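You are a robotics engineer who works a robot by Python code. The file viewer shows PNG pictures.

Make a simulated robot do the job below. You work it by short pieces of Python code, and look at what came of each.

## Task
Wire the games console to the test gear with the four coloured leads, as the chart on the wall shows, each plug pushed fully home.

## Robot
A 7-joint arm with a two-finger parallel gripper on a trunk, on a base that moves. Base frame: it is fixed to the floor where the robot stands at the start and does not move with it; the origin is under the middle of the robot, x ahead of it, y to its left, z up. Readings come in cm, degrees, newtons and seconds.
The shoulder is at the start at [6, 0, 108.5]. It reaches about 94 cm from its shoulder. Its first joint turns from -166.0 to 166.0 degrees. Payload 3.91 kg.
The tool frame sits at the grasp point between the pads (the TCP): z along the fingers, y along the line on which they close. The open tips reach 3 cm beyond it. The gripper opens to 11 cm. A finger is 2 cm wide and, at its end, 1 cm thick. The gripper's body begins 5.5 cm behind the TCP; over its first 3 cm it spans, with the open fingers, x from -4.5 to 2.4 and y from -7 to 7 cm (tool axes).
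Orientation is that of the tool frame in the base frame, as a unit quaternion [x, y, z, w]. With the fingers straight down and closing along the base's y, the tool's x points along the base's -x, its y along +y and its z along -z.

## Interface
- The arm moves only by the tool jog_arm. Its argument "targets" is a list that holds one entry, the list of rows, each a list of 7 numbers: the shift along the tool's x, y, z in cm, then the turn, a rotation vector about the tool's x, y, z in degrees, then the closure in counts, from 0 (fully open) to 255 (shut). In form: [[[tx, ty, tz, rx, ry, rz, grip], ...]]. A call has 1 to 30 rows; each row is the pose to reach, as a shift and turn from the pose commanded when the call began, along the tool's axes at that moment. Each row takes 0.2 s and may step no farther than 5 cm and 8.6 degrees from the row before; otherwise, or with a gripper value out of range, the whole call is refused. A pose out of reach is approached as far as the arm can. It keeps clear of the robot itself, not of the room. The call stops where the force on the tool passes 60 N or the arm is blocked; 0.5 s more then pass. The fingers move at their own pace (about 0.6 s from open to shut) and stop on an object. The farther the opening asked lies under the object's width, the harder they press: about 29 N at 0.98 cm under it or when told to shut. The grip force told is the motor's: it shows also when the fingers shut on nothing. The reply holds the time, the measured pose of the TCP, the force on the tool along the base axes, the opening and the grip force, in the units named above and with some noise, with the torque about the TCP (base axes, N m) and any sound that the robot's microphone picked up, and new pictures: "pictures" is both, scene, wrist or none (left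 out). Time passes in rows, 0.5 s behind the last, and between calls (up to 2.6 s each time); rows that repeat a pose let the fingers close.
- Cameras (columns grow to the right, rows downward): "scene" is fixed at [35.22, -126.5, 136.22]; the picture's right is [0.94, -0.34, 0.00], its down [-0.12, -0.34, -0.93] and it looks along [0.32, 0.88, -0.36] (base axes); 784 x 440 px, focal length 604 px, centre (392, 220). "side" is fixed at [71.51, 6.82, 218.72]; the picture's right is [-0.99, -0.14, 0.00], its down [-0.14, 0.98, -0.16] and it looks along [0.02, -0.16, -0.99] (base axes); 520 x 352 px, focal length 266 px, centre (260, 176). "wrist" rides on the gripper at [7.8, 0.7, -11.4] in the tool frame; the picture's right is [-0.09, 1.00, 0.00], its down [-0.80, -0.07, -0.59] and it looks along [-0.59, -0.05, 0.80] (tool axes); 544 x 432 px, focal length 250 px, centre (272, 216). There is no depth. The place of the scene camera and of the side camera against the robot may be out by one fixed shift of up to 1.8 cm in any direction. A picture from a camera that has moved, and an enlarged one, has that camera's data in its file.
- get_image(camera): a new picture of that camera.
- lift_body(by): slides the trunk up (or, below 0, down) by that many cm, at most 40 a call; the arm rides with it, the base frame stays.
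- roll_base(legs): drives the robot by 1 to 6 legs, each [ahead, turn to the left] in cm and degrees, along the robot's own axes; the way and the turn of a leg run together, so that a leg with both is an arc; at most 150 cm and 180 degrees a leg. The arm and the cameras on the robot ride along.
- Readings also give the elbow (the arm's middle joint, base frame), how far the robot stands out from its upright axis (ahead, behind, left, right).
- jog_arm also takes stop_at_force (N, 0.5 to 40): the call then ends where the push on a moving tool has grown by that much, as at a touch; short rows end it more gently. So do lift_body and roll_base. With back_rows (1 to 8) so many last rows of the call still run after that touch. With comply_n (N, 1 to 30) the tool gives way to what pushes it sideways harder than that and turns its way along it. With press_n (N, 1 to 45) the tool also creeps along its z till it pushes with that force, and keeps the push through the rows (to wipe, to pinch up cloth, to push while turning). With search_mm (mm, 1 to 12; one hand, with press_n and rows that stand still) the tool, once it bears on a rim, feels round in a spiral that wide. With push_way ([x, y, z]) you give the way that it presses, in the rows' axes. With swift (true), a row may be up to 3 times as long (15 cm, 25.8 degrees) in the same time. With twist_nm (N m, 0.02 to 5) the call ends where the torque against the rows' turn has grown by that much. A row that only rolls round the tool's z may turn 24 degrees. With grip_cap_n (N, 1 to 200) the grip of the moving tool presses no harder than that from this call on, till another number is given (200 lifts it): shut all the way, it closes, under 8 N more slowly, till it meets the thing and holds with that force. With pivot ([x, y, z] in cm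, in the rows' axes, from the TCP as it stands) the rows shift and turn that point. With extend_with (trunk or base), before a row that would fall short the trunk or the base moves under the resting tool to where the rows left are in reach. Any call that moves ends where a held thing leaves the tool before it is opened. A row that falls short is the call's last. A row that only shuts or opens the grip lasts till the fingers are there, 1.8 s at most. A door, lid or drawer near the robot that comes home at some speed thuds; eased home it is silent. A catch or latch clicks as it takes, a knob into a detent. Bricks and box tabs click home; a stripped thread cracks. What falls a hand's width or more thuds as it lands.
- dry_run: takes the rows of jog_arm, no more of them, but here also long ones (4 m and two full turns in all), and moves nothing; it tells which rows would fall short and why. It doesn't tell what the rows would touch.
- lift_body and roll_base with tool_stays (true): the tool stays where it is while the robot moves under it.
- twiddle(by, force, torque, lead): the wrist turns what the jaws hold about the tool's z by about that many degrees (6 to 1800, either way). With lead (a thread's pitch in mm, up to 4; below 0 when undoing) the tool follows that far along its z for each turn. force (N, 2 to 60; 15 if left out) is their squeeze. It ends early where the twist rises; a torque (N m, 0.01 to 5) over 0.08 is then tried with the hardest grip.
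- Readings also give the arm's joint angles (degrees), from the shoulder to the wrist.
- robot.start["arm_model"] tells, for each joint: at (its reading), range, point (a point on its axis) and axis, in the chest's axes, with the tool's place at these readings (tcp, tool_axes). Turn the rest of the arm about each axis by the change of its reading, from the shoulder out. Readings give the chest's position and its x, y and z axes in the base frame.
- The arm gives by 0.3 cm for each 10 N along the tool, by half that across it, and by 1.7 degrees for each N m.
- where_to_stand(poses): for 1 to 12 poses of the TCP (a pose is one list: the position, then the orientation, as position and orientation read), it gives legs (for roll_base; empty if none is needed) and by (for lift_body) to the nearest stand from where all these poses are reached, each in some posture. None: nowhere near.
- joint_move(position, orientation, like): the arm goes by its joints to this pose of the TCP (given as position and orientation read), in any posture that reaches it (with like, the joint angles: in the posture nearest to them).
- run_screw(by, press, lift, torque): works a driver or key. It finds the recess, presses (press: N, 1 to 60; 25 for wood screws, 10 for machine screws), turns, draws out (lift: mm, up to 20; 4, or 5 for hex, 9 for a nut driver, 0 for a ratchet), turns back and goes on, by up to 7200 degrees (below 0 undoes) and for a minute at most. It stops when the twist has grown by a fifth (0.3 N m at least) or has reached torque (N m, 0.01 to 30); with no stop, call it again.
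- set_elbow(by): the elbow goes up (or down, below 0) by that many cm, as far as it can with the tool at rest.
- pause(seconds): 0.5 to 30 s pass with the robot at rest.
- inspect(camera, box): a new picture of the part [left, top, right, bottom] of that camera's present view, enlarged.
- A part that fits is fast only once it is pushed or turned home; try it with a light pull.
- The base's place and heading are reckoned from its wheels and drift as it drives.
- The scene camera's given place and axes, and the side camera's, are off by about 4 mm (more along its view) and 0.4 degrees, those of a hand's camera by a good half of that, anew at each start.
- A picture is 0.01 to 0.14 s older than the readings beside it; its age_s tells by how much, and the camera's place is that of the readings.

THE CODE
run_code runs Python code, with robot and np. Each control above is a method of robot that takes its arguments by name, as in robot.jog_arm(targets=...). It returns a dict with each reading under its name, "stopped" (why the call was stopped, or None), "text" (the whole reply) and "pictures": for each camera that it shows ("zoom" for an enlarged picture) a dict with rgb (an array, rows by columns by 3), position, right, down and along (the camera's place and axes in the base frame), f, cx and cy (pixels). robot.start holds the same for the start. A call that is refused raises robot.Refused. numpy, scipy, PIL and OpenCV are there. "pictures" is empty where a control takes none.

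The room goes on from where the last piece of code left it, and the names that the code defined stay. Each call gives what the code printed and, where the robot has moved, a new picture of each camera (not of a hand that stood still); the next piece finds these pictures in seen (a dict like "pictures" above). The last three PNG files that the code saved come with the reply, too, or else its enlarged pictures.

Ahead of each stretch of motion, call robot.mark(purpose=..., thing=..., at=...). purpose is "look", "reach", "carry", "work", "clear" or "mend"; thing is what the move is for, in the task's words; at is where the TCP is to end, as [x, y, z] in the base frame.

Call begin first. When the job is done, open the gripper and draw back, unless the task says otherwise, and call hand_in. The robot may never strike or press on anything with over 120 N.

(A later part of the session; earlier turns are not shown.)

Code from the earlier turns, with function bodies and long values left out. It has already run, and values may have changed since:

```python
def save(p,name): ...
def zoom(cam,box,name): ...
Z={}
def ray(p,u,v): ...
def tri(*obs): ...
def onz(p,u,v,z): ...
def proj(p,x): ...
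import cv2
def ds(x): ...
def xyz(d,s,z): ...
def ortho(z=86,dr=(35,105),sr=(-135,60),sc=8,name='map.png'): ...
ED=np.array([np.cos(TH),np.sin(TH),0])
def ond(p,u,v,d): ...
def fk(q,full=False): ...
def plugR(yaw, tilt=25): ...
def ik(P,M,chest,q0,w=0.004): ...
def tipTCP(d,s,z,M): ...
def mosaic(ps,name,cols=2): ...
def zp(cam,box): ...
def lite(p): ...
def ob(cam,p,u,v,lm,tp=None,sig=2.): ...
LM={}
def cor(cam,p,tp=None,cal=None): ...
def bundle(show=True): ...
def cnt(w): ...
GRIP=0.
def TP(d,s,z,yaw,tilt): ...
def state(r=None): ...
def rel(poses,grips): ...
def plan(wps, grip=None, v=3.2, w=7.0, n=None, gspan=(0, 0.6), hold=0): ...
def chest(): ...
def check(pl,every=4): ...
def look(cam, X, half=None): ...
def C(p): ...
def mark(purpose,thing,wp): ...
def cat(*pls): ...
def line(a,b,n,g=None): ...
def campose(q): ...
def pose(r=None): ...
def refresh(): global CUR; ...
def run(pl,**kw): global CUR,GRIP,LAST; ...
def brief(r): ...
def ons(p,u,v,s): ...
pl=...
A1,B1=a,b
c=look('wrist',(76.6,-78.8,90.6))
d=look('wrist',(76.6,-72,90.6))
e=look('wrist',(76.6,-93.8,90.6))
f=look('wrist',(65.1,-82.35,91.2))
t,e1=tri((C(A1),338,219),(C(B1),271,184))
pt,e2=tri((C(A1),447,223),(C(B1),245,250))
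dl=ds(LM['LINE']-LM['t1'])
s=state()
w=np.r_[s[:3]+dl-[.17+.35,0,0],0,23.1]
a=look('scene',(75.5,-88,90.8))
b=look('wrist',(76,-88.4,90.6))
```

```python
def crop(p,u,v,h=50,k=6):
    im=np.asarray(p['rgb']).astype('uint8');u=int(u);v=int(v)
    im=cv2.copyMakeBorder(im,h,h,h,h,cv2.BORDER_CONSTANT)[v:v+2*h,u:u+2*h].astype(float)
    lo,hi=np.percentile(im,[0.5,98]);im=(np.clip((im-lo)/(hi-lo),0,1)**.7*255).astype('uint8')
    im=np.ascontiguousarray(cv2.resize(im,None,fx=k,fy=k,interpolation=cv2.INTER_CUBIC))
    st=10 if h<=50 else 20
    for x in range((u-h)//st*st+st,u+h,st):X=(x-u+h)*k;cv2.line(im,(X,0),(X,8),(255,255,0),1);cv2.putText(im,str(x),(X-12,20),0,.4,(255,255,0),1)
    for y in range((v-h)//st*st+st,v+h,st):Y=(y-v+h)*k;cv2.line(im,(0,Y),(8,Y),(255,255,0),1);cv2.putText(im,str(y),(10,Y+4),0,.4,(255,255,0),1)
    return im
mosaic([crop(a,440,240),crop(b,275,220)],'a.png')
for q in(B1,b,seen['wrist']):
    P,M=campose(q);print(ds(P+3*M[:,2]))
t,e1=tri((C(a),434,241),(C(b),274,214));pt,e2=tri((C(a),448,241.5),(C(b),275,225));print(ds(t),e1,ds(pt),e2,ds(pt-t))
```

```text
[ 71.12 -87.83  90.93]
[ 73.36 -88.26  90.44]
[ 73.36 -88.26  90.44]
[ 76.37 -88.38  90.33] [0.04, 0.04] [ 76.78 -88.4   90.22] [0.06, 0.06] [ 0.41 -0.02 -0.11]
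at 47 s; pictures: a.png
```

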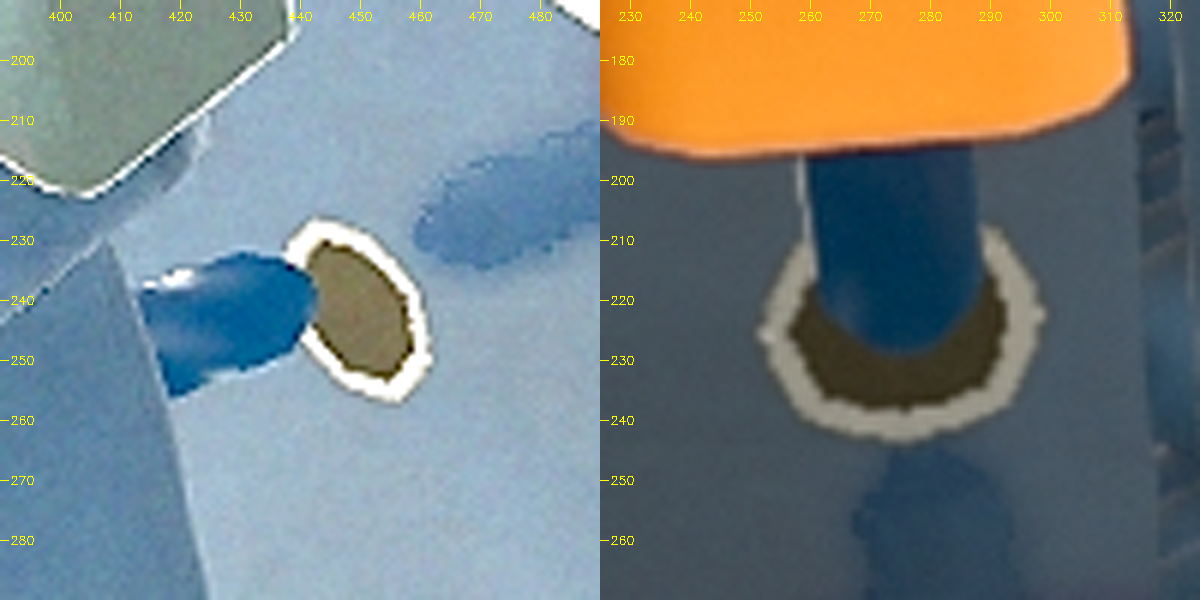

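```python
s=state();w1=s+[.12,-.02,-.11,0,0];w2=w1+[1.9,0,0,0,0]
mark('work','orange lead, plug into the speaker LINE port',w2-[.3,0,0,0,0])
def shift(deltas,g=None):
    P,M=pose();return [(P+xyz(*x),M) for x in deltas],[GRIP if g is None else g]*len(deltas)
run(shift([(.1+.1*i,-.02,-.11) for i in range(21)]),stop_at_force=12)
a=look('scene',(75.5,-88,90.8));b=look('wrist',(76,-88.4,90.6));save(a,'a.png');save(b,'b.png')
```

```text
t 51.4 | tip [ 74.74 -88.4   90.25  -0.12  22.94] roll 0.16 F [ 1.03 -1.72 -0.5 ] T [-0.09 -0.   -0.05] w 1.09 g 29.0 q [42.1, 63.9, -13.1, 50.0, 35.4, 56.0, -65.8] chest z 108.68
    stopped in row 21: the force on the tool changed by as much as was asked; the commanded pose now lies on the row's line, as far along as the tool got
at 51 s; pictures: scene, wrist, side, a.png, b.png
```

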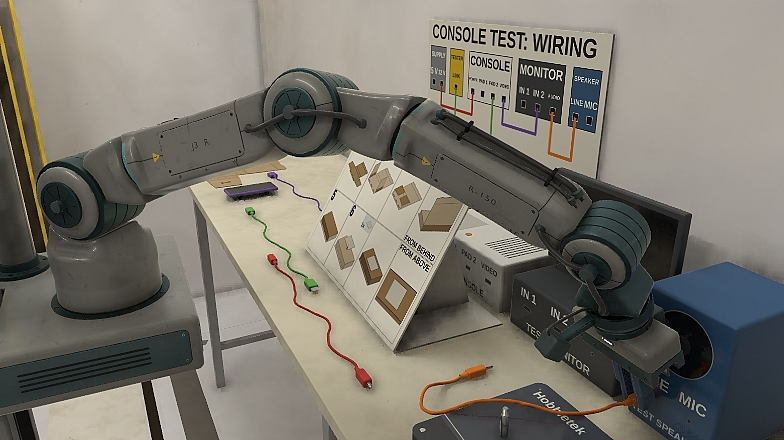

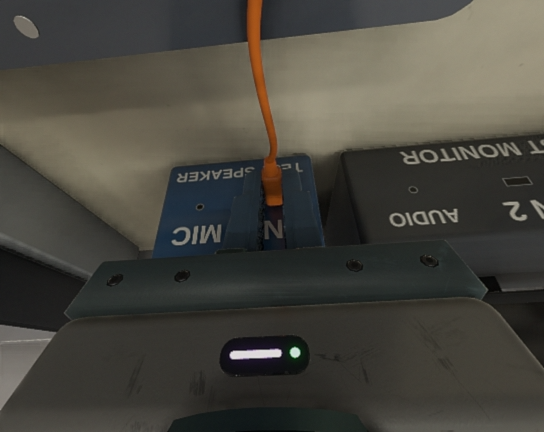

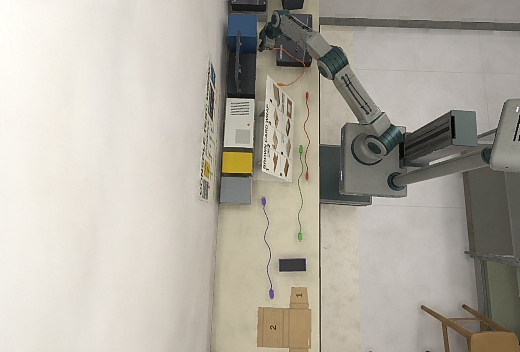

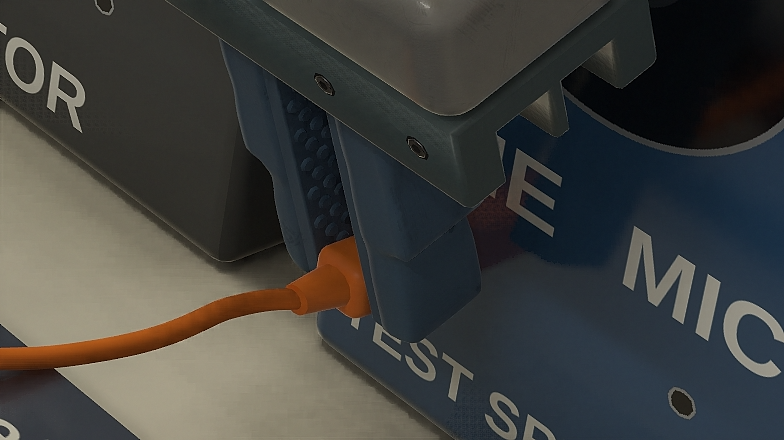

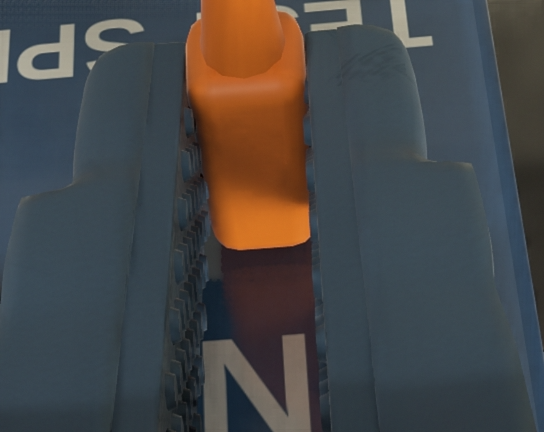

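```python
def way(v): return [float(x) for x in pose()[1].T@v]
a0,b0=a,b
run(shift([(0,0,0)]*6),press_n=22,push_way=way(ED))
a=look('scene',(75.5,-88,90.8));b=look('wrist',(76,-88.4,90.6));save(a,'a.png');save(b,'b.png')
print(proj(C(a),xyz(73,-88.4,90.3)),proj(C(a),xyz(74,-88.4,90.3)))
```

```text
t 52.8 | tip [ 75.06 -88.5   90.35   0.02  22.28] roll 0.49 F [-22.24   6.56   0.8 ] T [0.2  0.46 0.27] w 1.09 g 28.7 q [41.8, 65.4, -13.5, 46.9, 34.5, 58.0, -64.2] chest z 108.65
    mean force: [-14.06, 3.57, -0.09] | heard: snap
[311.5 289.6] [348.7 275.1]
at 53 s; pictures: scene, wrist, side, a.png, b.png
```

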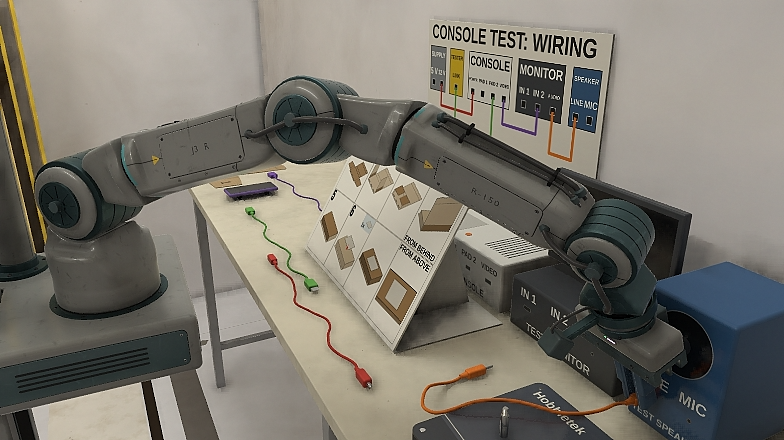

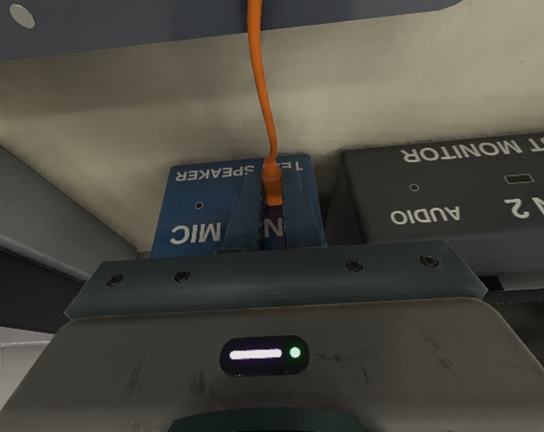

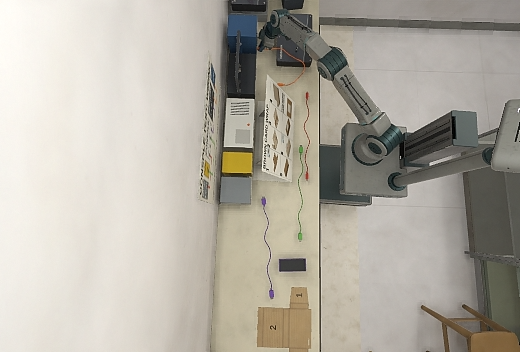

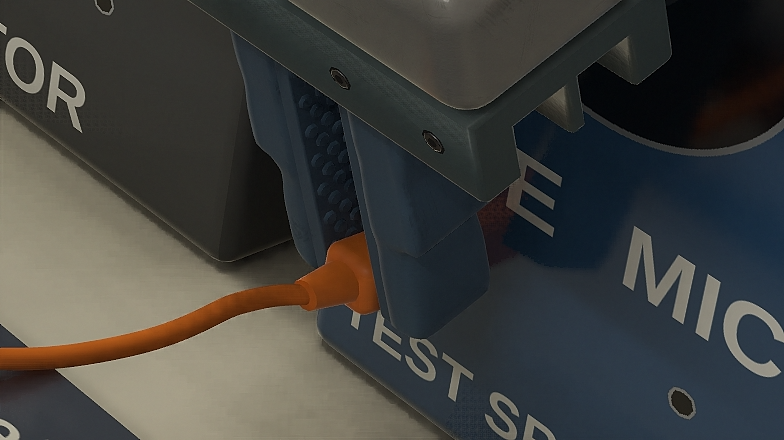

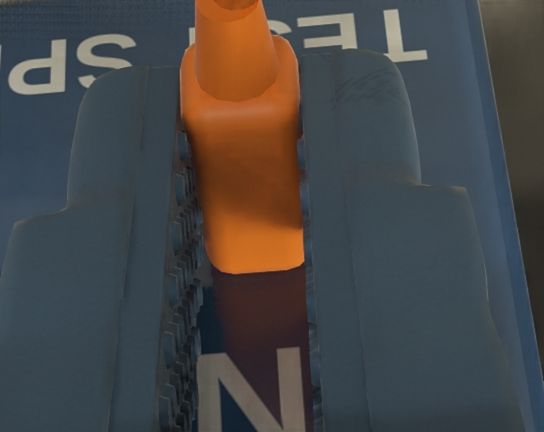

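```python
run(shift([(0,0,0)]*5),press_n=4,push_way=way(-ED))
a=look('scene',(75.5,-88,90.8));save(a,'a.png')
c=look('scene',(63,-68,86.6));d=look('side',(63,-70,86.6));save(c,'b.png');save(d,'c.png')
```

```text
t 54.0 | tip [ 74.88 -88.32  90.23  -0.14  23.8 ] roll -0.15 F [ 8.2  -3.28 -0.1 ] T [-0.04 -0.18 -0.11] w 1.09 g 29.0 q [42.5, 63.1, -12.3, 51.7, 35.7, 54.3, -66.9] chest z 108.61
    mean force: [-1.37, -1.88, -1.11]
at 54 s; pictures: scene, wrist, side, a.png, b.png, c.png
```

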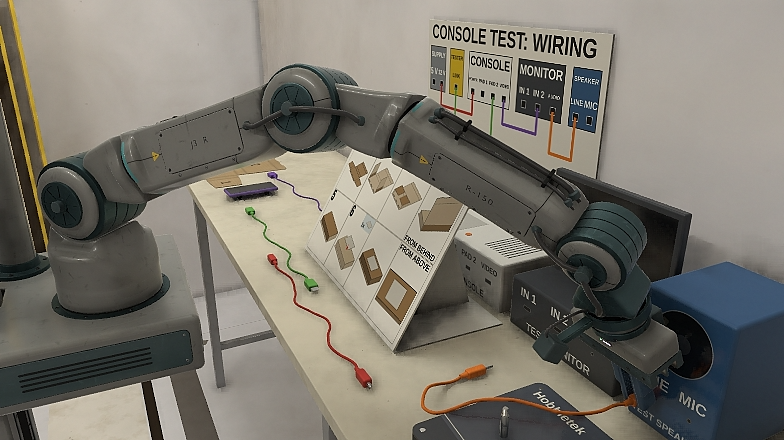

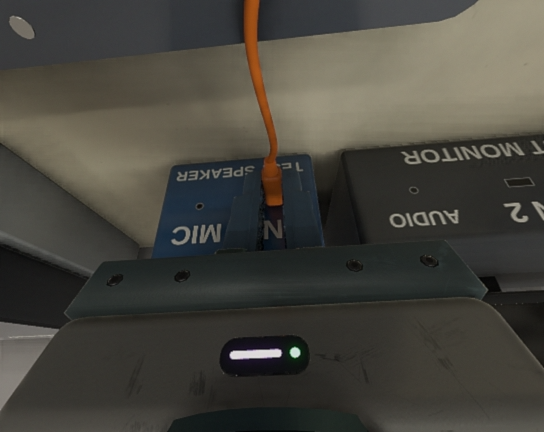

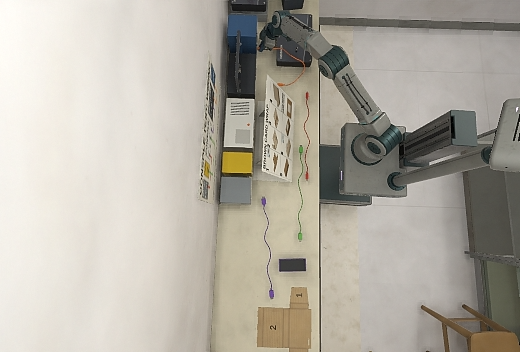

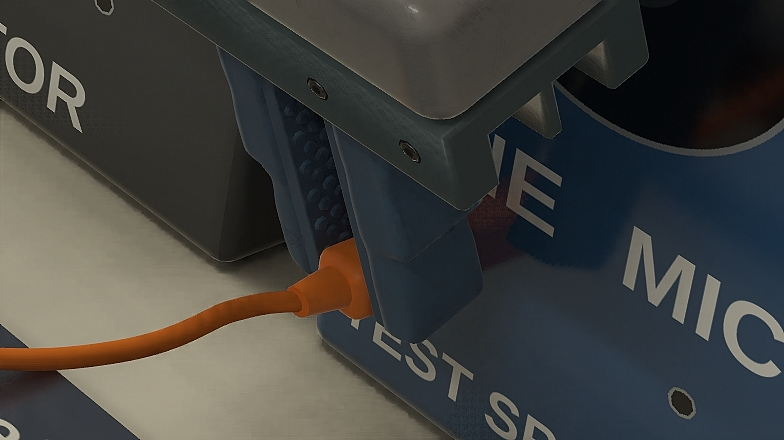

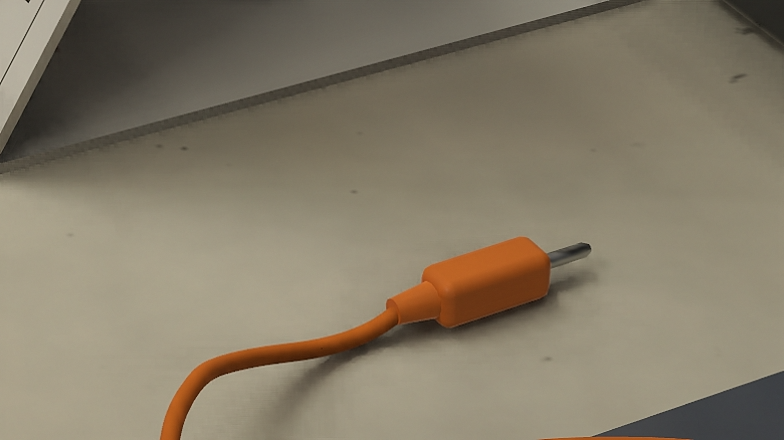

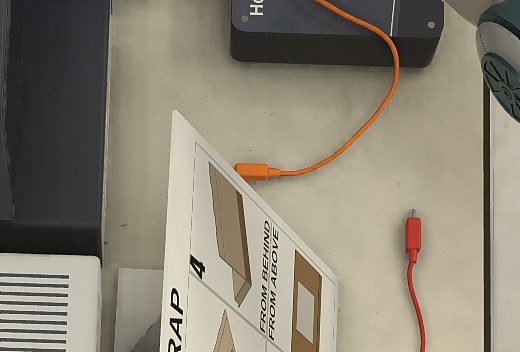

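```python
run(shift([(.2,0,0),(.4,0,0),(.55,0,0)]))
a=look('scene',(75.5,-88,90.8));save(a,'a.png')
print('B tip',ds(onz(C(c),590,247,86.6)),'relief',ds(onz(C(c),393,311,86.6)),'side: relief',ds(onz(C(d),281,173,86.6)),ds(onz(C(d),238,171,86.6)))
```

```text
t 54.8 | tip [ 74.87 -88.24  90.36   0.11  23.22] roll 0.2 F [-2.12  1.83  0.4 ] T [0.03 0.07 0.06] w 1.09 g 29.1 q [42.3, 63.9, -12.5, 50.0, 35.2, 55.7, -66.0] chest z 108.7
B tip [ 66.53 -70.96  86.6 ] relief [ 61.13 -71.02  86.6 ] side: relief [ 61.17 -70.53  86.6 ] [ 64.97 -70.57  86.6 ]
at 55 s; pictures: scene, wrist, side, a.png
```

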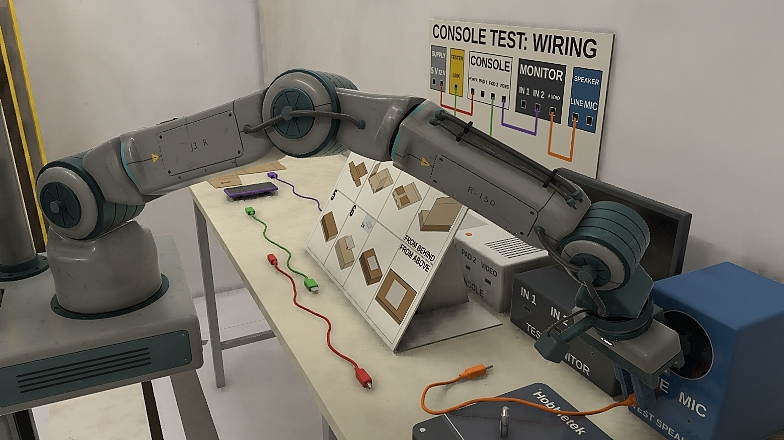

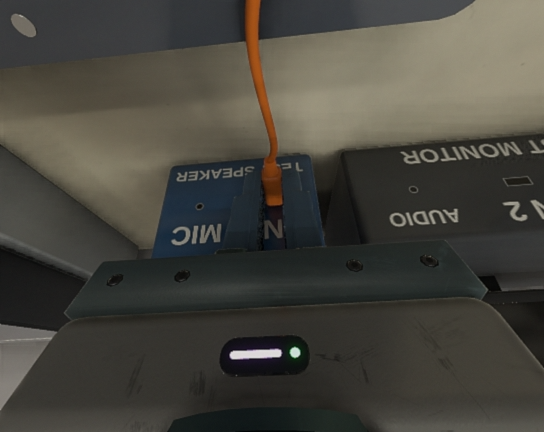

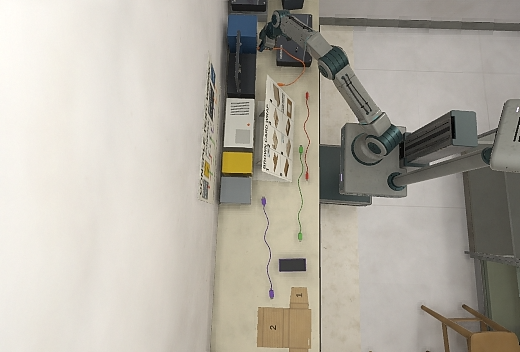

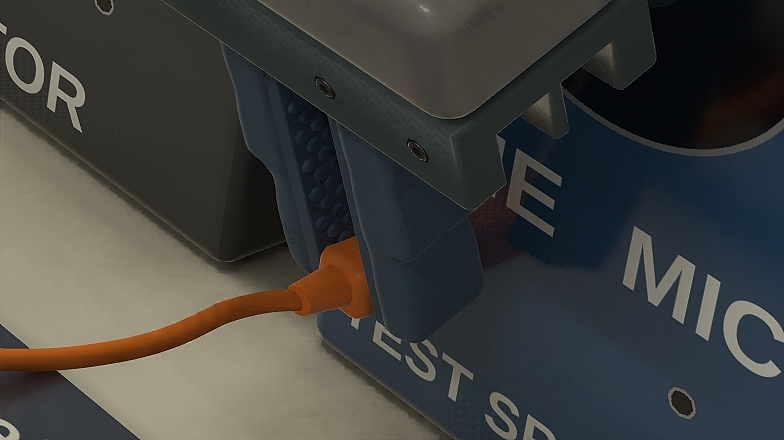

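```python
a1=a
run(shift([(0,0,0)]*5),press_n=20,push_way=way(ED))
a2=look('scene',(75.5,-88,90.8))
run(shift([(-.35,0,0),(-.7,0,0)]))
a3=look('scene',(75.5,-88,90.8))
mosaic([crop(x,330,285,60,4) for x in(a0,a1,a2,a3)],'a.png')
```

```text
t 56.0 | tip [ 74.98 -88.52  90.44   0.01  22.32] roll 0.41 F [-20.28   7.96  -0.6 ] T [0.16 0.42 0.26] w 1.09 g 29.3 q [41.9, 65.3, -13.1, 47.1, 34.3, 57.7, -64.2] chest z 108.61
    mean force: [-13.94, 3.59, 0.18]
t 56.7 | tip [ 75.06 -88.39  90.31  -0.05  22.76] roll 0.01 F [-7.96 -0.17 -1.  ] T [0.06 0.18 0.05] w 1.09 g 29.4 q [42.1, 64.3, -12.8, 49.1, 34.6, 56.2, -65.2] chest z 108.51
at 57 s; pictures: scene, wrist, side, a.png
```

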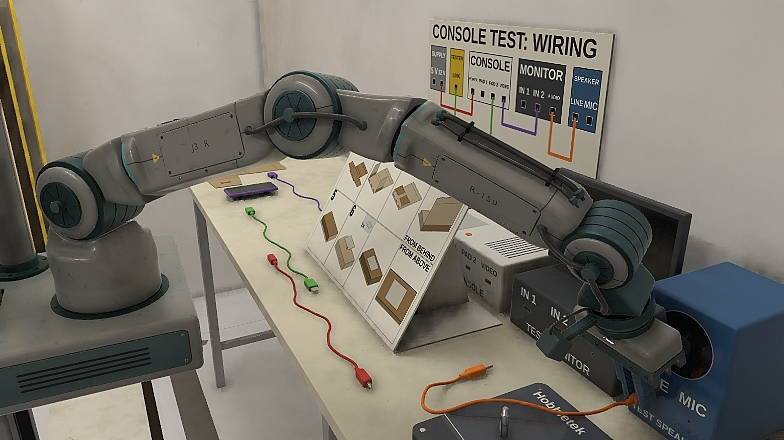

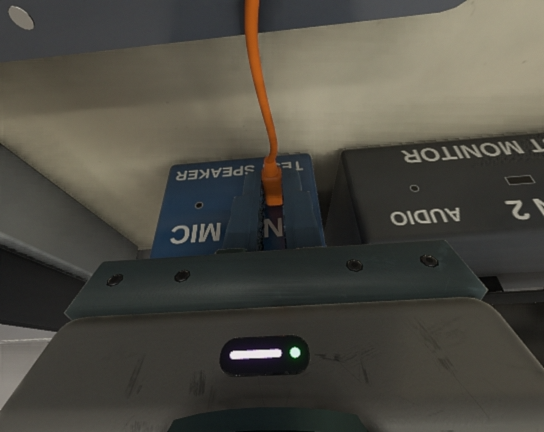

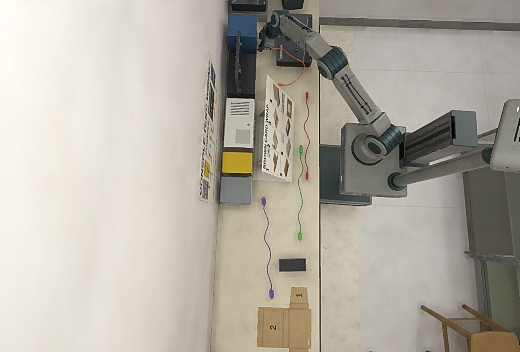

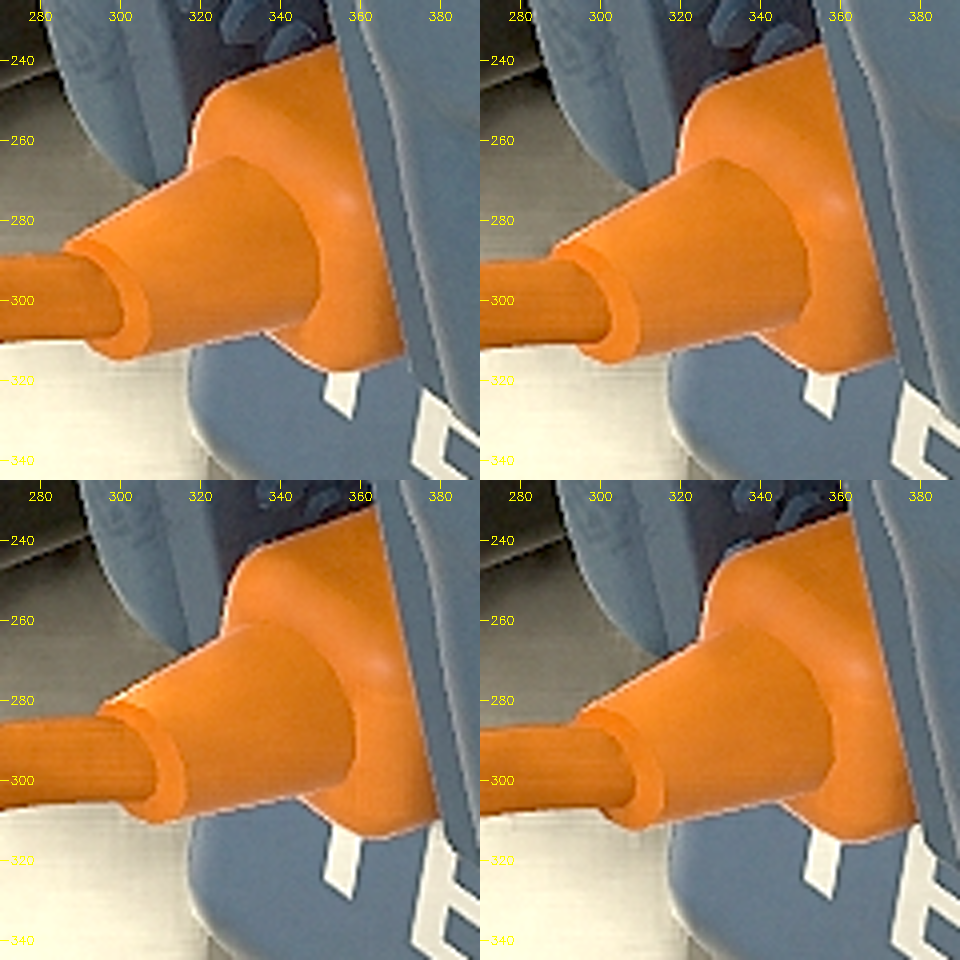

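```python
run(shift([(-.3,0,0),(-.52,0,0)]))
a4=look('scene',(75.5,-88,90.8))
mosaic([crop(x,330,285,60,4) for x in(a3,a4)],'a.png')
```

```text
t 57.4 | tip [ 75.11 -88.32  90.34  -0.11  23.42] roll 0.0 F [ 3.45 -0.66 -1.2 ] T [-0.05 -0.05 -0.02] w 1.09 g 29.5 q [42.4, 63.6, -12.3, 50.6, 35.1, 55.0, -66.1] chest z 108.6
at 57 s; pictures: scene, wrist, side, a.png
```

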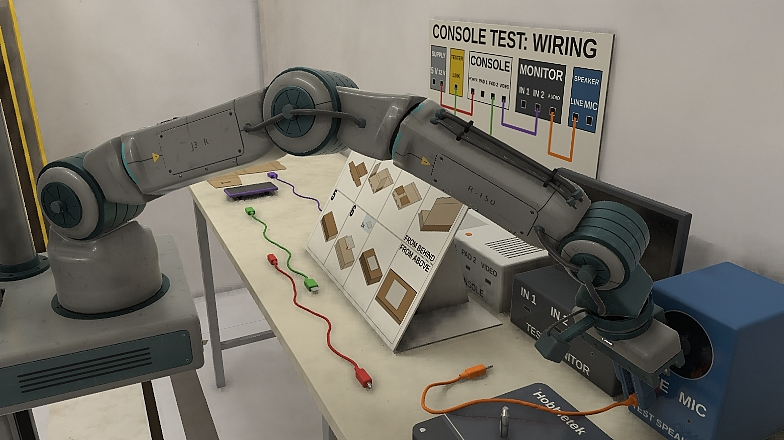

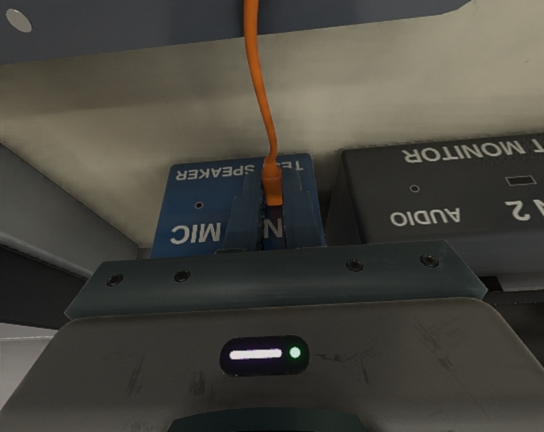

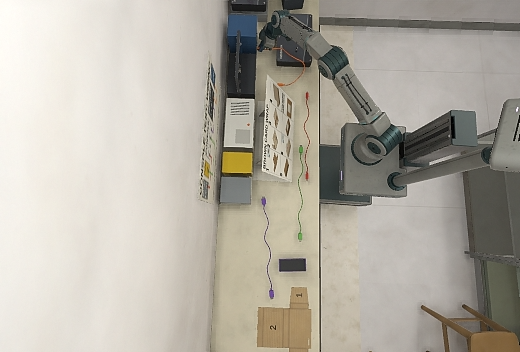

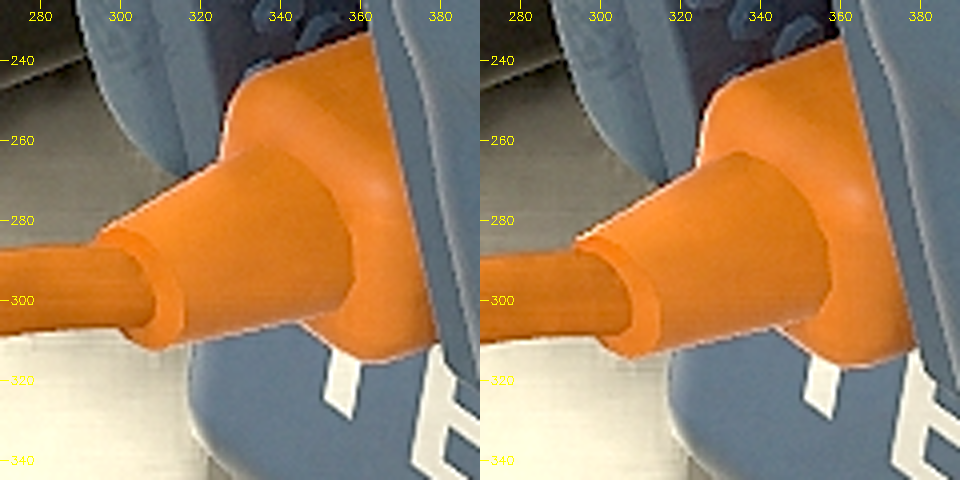

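```python
def release(then,wopen=3.4,relax=.15,**kw):
    global GRIP
    g=cnt(wopen);p1=shift([(relax,0,0)]*2,g);GRIP=g
    return run(cat(p1,plan(then,**kw)))
mark('clear','orange lead',(73.3,-88.3,94.5,0,23))
release([(73.3,-88.3,94.5,0,23)],v=2)
mark('reach','orange lead, other plug',(63.3,-70.8,86.5,0,20))
run(plan([(69,-80,97,0,22),(64,-72,94,0,20),(63.3,-70.8,89.5,0,20)],v=2.8))
a=look('scene',(75.5,-88,90.8));b=look('wrist',(63.5,-70.8,86.6));save(a,'a.png');save(b,'b.png')
```

```text
t 59.2 | tip [ 73.05 -88.46  94.64   0.2   23.18] roll 0.05 F [-0.25  0.53  0.6 ] T [-0.   -0.04  0.03] w 3.38 g 0.0 q [43.1, 58.5, -12.4, 53.7, 34.0, 57.7, -66.6] chest z 108.65
t 62.5 | tip [ 63.24 -70.63  89.37  -0.05  19.64] roll -0.11 F [-0.18  0.22  0.4 ] T [-0.   -0.03 -0.01] w 3.38 g 0.0 q [37.3, 35.8, -7.3, 107.6, 40.1, 28.5, -79.2] chest z 108.62
at 63 s; pictures: scene, wrist, side, a.png, b.png
```

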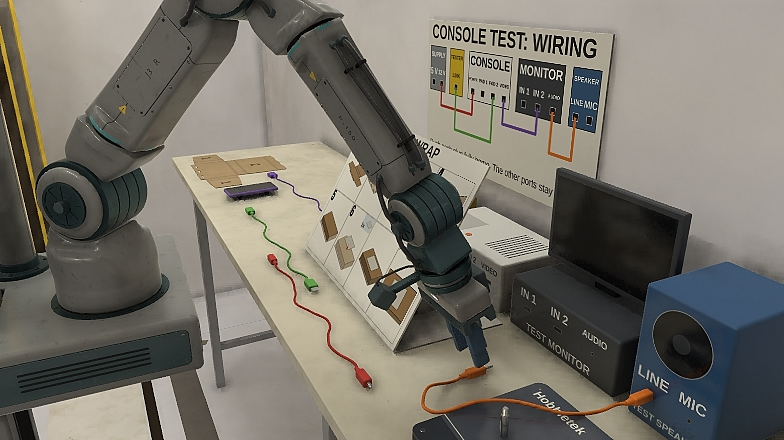

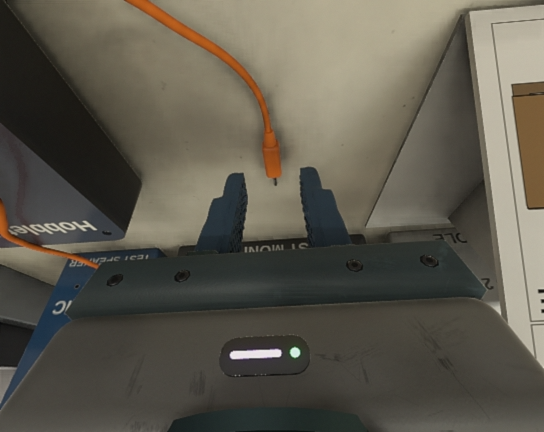

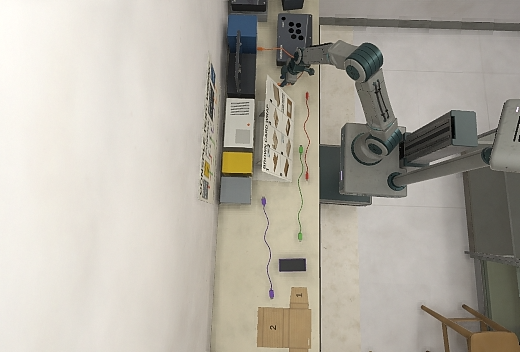

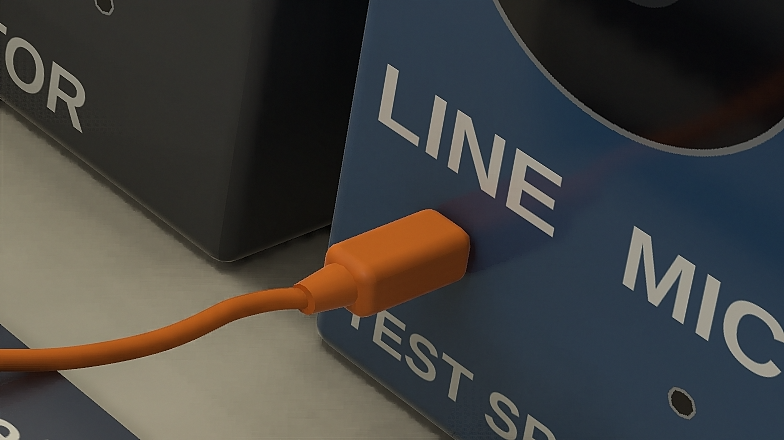

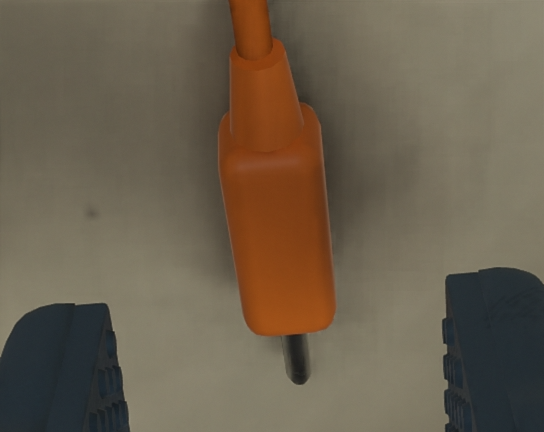

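```python
def plugpose(p,tip,rear,back,z=86.5):
    t=ds(onz(C(p),*tip,z));r=ds(onz(C(p),*rear,z));v=(t-r)[:2];L=np.linalg.norm(v);v/=L
    g=t[:2]-back*v;yaw=np.degrees(np.arctan2(v[1],v[0]));print('tip',t,'rear',r,'len',round(L,2),'grip at',g,'yaw',round(yaw,1));return g,yaw
def grab(g,yaw,tilt):
    zt=86+np.sin(np.radians(abs(tilt)))
    w1=(*g,zt+.4,yaw,tilt);w2=(*g,zt-.6,yaw,tilt)
    run(cat(plan([w1],v=.6),line(w1,w2,8)),stop_at_force=3)
    run(shift([(0,0,.1)],255))
g,yaw=plugpose(b,(298,372),(258,54),3.0)
grab(g,yaw,20)
b=look('wrist',state()[:3]);a=look('scene',state()[:3]);save(a,'a.png');save(b,'b.png')
```

```text
tip [ 66.43 -70.7   86.5 ] rear [ 61.29 -70.74  86.5 ] len 5.14 grip at [ 63.43 -70.72] yaw 0.4
t 65.7 | tip [ 63.33 -70.71  86.47   0.46  19.98] roll 0.34 F [-0.23  1.63  2.2 ] T [0.02 0.02 0.  ] w 3.4 g 0.0 q [40.1, 39.5, -4.1, 107.1, 42.2, 25.5, -82.7] chest z 108.62
    stopped in row 13: the force on the tool changed by as much as was asked; the commanded pose now lies on the row's line, as far along as the tool got
t 66.2 | tip [ 63.32 -70.76  86.51   0.44  20.02] roll 0.35 F [-0.42  0.75  0.4 ] T [-0.04 -0.01  0.02] w 1.09 g 29.1 q [40.2, 39.5, -4.0, 107.1, 42.2, 25.6, -82.8] chest z 108.62
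at 66 s; pictures: scene, wrist, side, a.png, b.png
```

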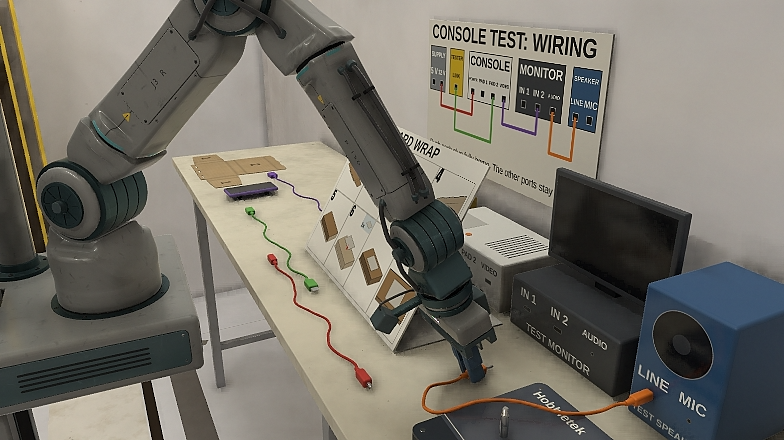

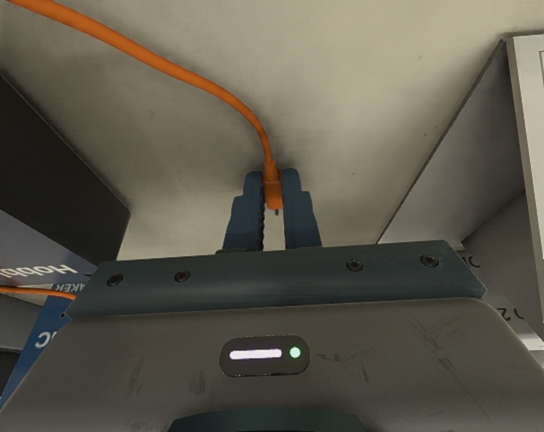

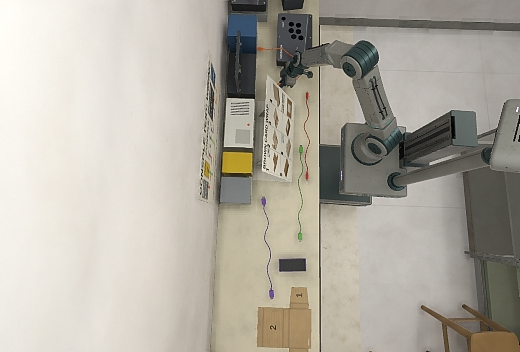

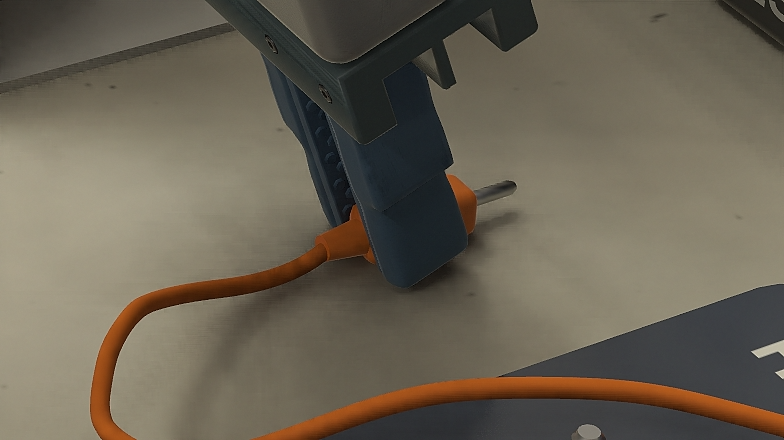

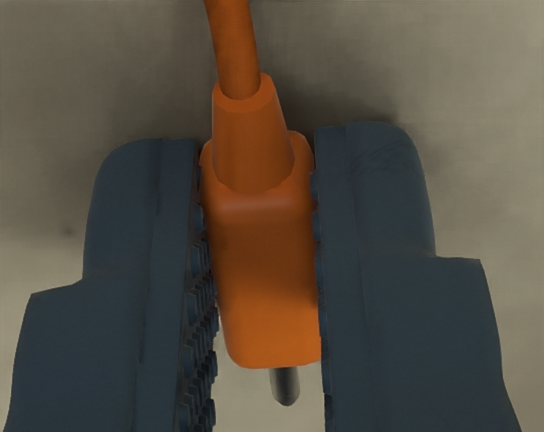

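```python
t,e1=tri((C(a),508,188),(C(b),285,391));r_,e2=tri((C(a),321,248),(C(b),243,92));v=ds(t-r_);print(ds(t),e1,ds(r_),e2,'pitch',np.degrees(v[2]/v[0]),'yaw',np.degrees(v[1]/v[0]))
off=ds(t)-state()[:3];print(off)
w=np.r_[ds(LM['AUDIO'])-off-[.9,0,0],0,20]
mark('carry','orange lead, other plug',w)
run(plan([(66.5,-73,90.3,0,20),(71,-78,90.5,0,20),w],v=2.2))
a=look('scene',(76,-78.9,90.3));b=look('wrist',(76.2,-78.9,90.3));save(a,'a.png');save(b,'b.png')
pa=proj(C(a),LM['AUDIO']);pb=proj(C(b),LM['AUDIO']);mosaic([crop(a,pa[0]-15,pa[1]),crop(b,pb[0],pb[1]-15)],'c.png')
```

```text
[ 66.52 -70.82  86.48] [0.07, 0.07] [ 61.33 -70.9   86.52] [0.07, 0.07] pitch -0.4407367654852486 yaw 0.8814735309704972
[ 3.2  -0.06 -0.03]
t 68.5 | tip [ 72.63 -78.87  90.26  -0.01  20.25] roll -0.35 F [0.09 0.9  0.5 ] T [-0.05 -0.   -0.05] w 1.09 g 28.5 q [35.3, 49.9, -11.6, 78.2, 34.4, 42.4, -67.6] chest z 108.62
at 68 s; pictures: scene, wrist, side, a.png, b.png, c.png
```

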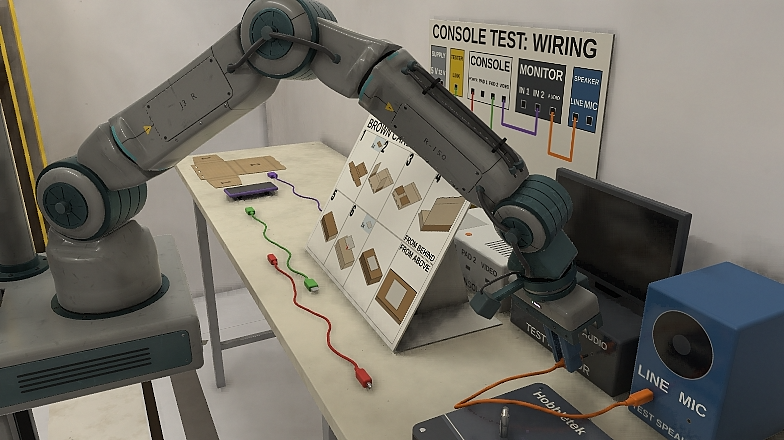

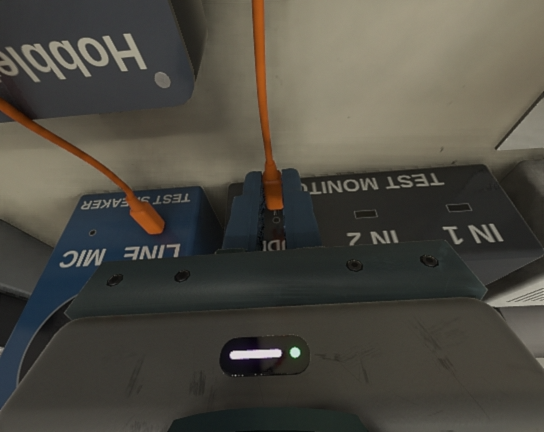

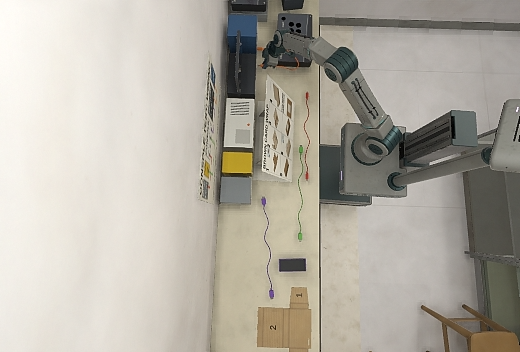

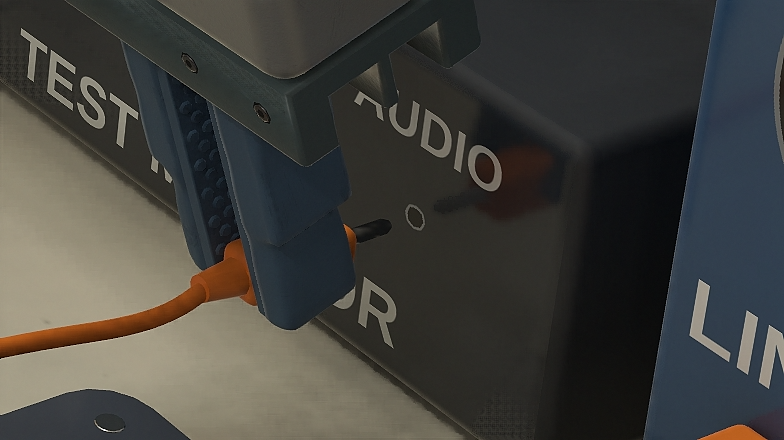

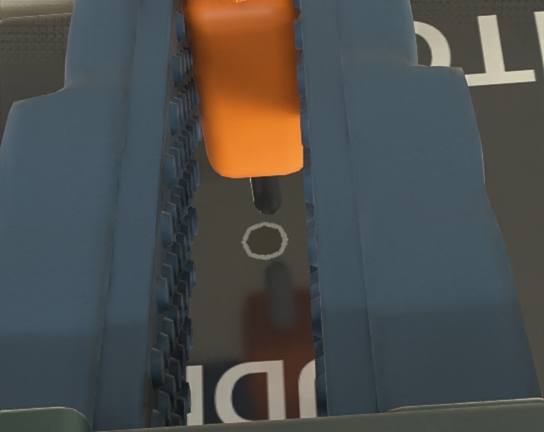

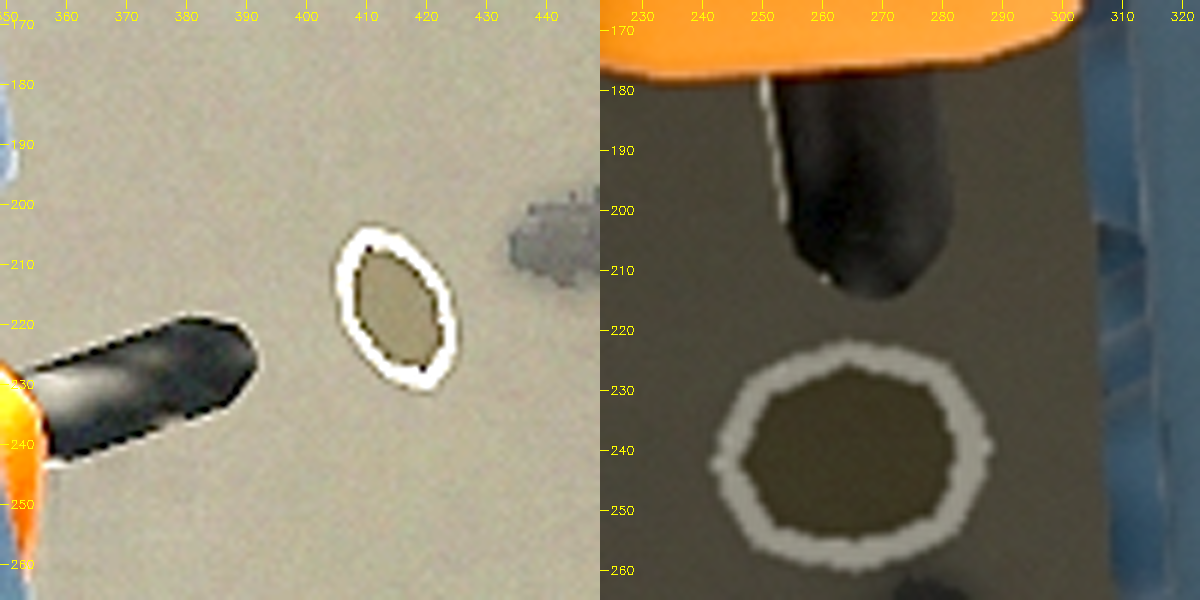

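```python
def offset(a,b,ta,tb,pa,pb):
    t,e1=tri((C(a),*ta),(C(b),*tb));pt,e2=tri((C(a),*pa),(C(b),*pb));dl=ds(pt-t);print('tip',ds(t),e1,'port',ds(pt),e2,'offset',dl);return dl
def push(gap,dsd,dz,depth,F=20):
    d0=state()[0]
    xs=np.r_[gap*.3,gap*.6,np.arange(gap-.1,gap+depth+.1,.16)]
    r=run(shift([(x,dsd,dz) for x in xs]),stop_at_force=9)
    went=state()[0]-d0-gap;print('in by',round(went,2))
    if went>.35:
        r=run(shift([(0,0,0)]*5),press_n=F,push_way=way(ED));print('in by',round(state()[0]-d0-gap,2))
    return r
dl=offset(a,b,(383,227),(267,200),(415,217.5),(265,241))
assert abs(dl[1])<.3 and abs(dl[2])<.3
mark('work','orange lead, plug into the monitor AUDIO port',state()+[dl[0]+1.25,0,0,0,0])
push(dl[0]-.17,dl[1],dl[2],1.4)
a=look('scene',(76,-78.9,90.3));save(a,'a.png')
```

```text
tip [ 75.73 -78.94  90.33] [0.06, 0.06] port [ 76.58 -79.04  90.38] [0.06, 0.06] offset [ 0.84 -0.1   0.05]
t 71.5 | tip [ 74.14 -78.98  90.22   0.41  19.81] roll 0.09 F [-1.23  1.74 -0.1 ] T [0.01 0.04 0.02] w 1.09 g 28.8 q [34.5, 51.9, -12.0, 73.8, 33.5, 45.0, -65.3] chest z 108.62
    stopped in row 12: the force on the tool changed by as much as was asked; the commanded pose now lies on the row's line, as far along as the tool got
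in by 0.84
t 72.7 | tip [ 74.68 -78.95  90.25   0.26  19.06] roll -0.03 F [-16.76   6.08  -0.4 ] T [0.22 0.38 0.15] w 1.09 g 28.7 q [33.6, 53.0, -12.8, 71.7, 32.5, 46.3, -63.4] chest z 108.41
    mean force: [-10.41, 3.6, -0.43] | heard: snap
in by 1.38
at 73 s; pictures: scene, wrist, side, a.png
```

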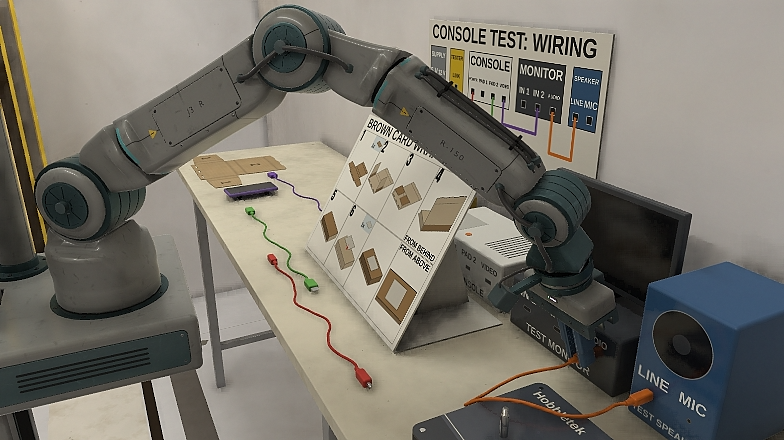

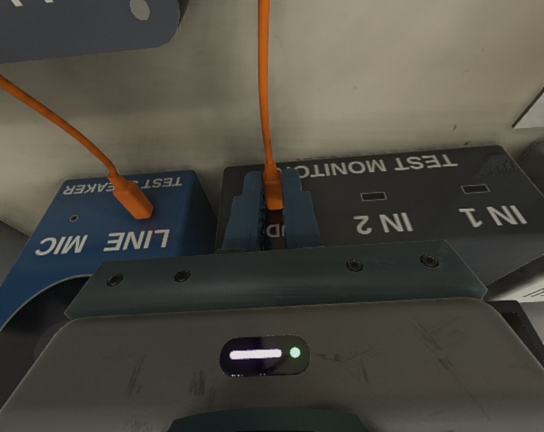

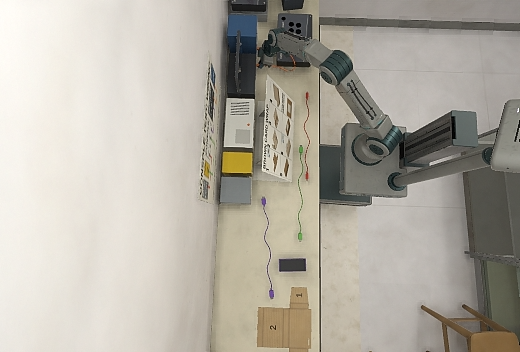

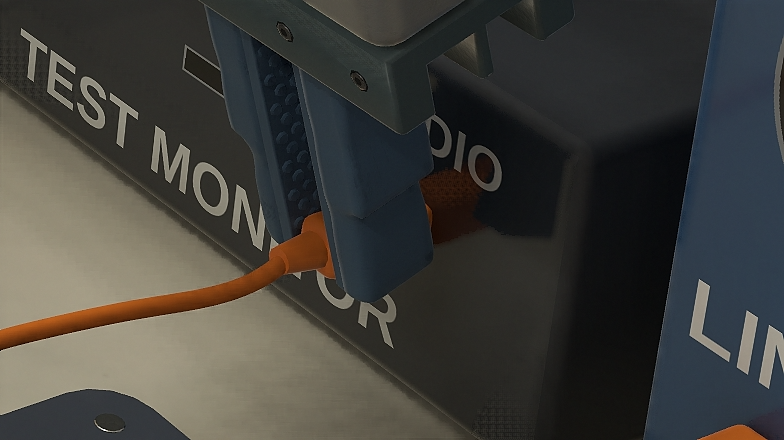

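```python
ah=a;print(proj(C(a),xyz(72,-79,90.3)),proj(C(a),xyz(73,-79,90.3)))
run(shift([(-.35,0,0),(-.7,0,0),(-.9,0,0)]))
a=look('scene',(76,-78.9,90.3));mosaic([crop(x,310,250,60,4) for x in(ah,a)],'a.png')
c=look('scene',(71,-61,111),66);d=look('scene',(70,-57,95),110);save(c,'b.png');save(d,'c.png')
```

```text
[254.7 270.9] [290.3 259. ]
t 73.5 | tip [ 74.7  -78.79  90.35   0.19  19.85] roll -0.32 F [-0.25  2.44 -1.4 ] T [0.06 0.06 0.06] w 1.09 g 29.2 q [34.0, 52.2, -12.3, 73.2, 33.1, 44.7, -64.4] chest z 108.64
at 73 s; pictures: scene, wrist, side, a.png, b.png, c.png
```

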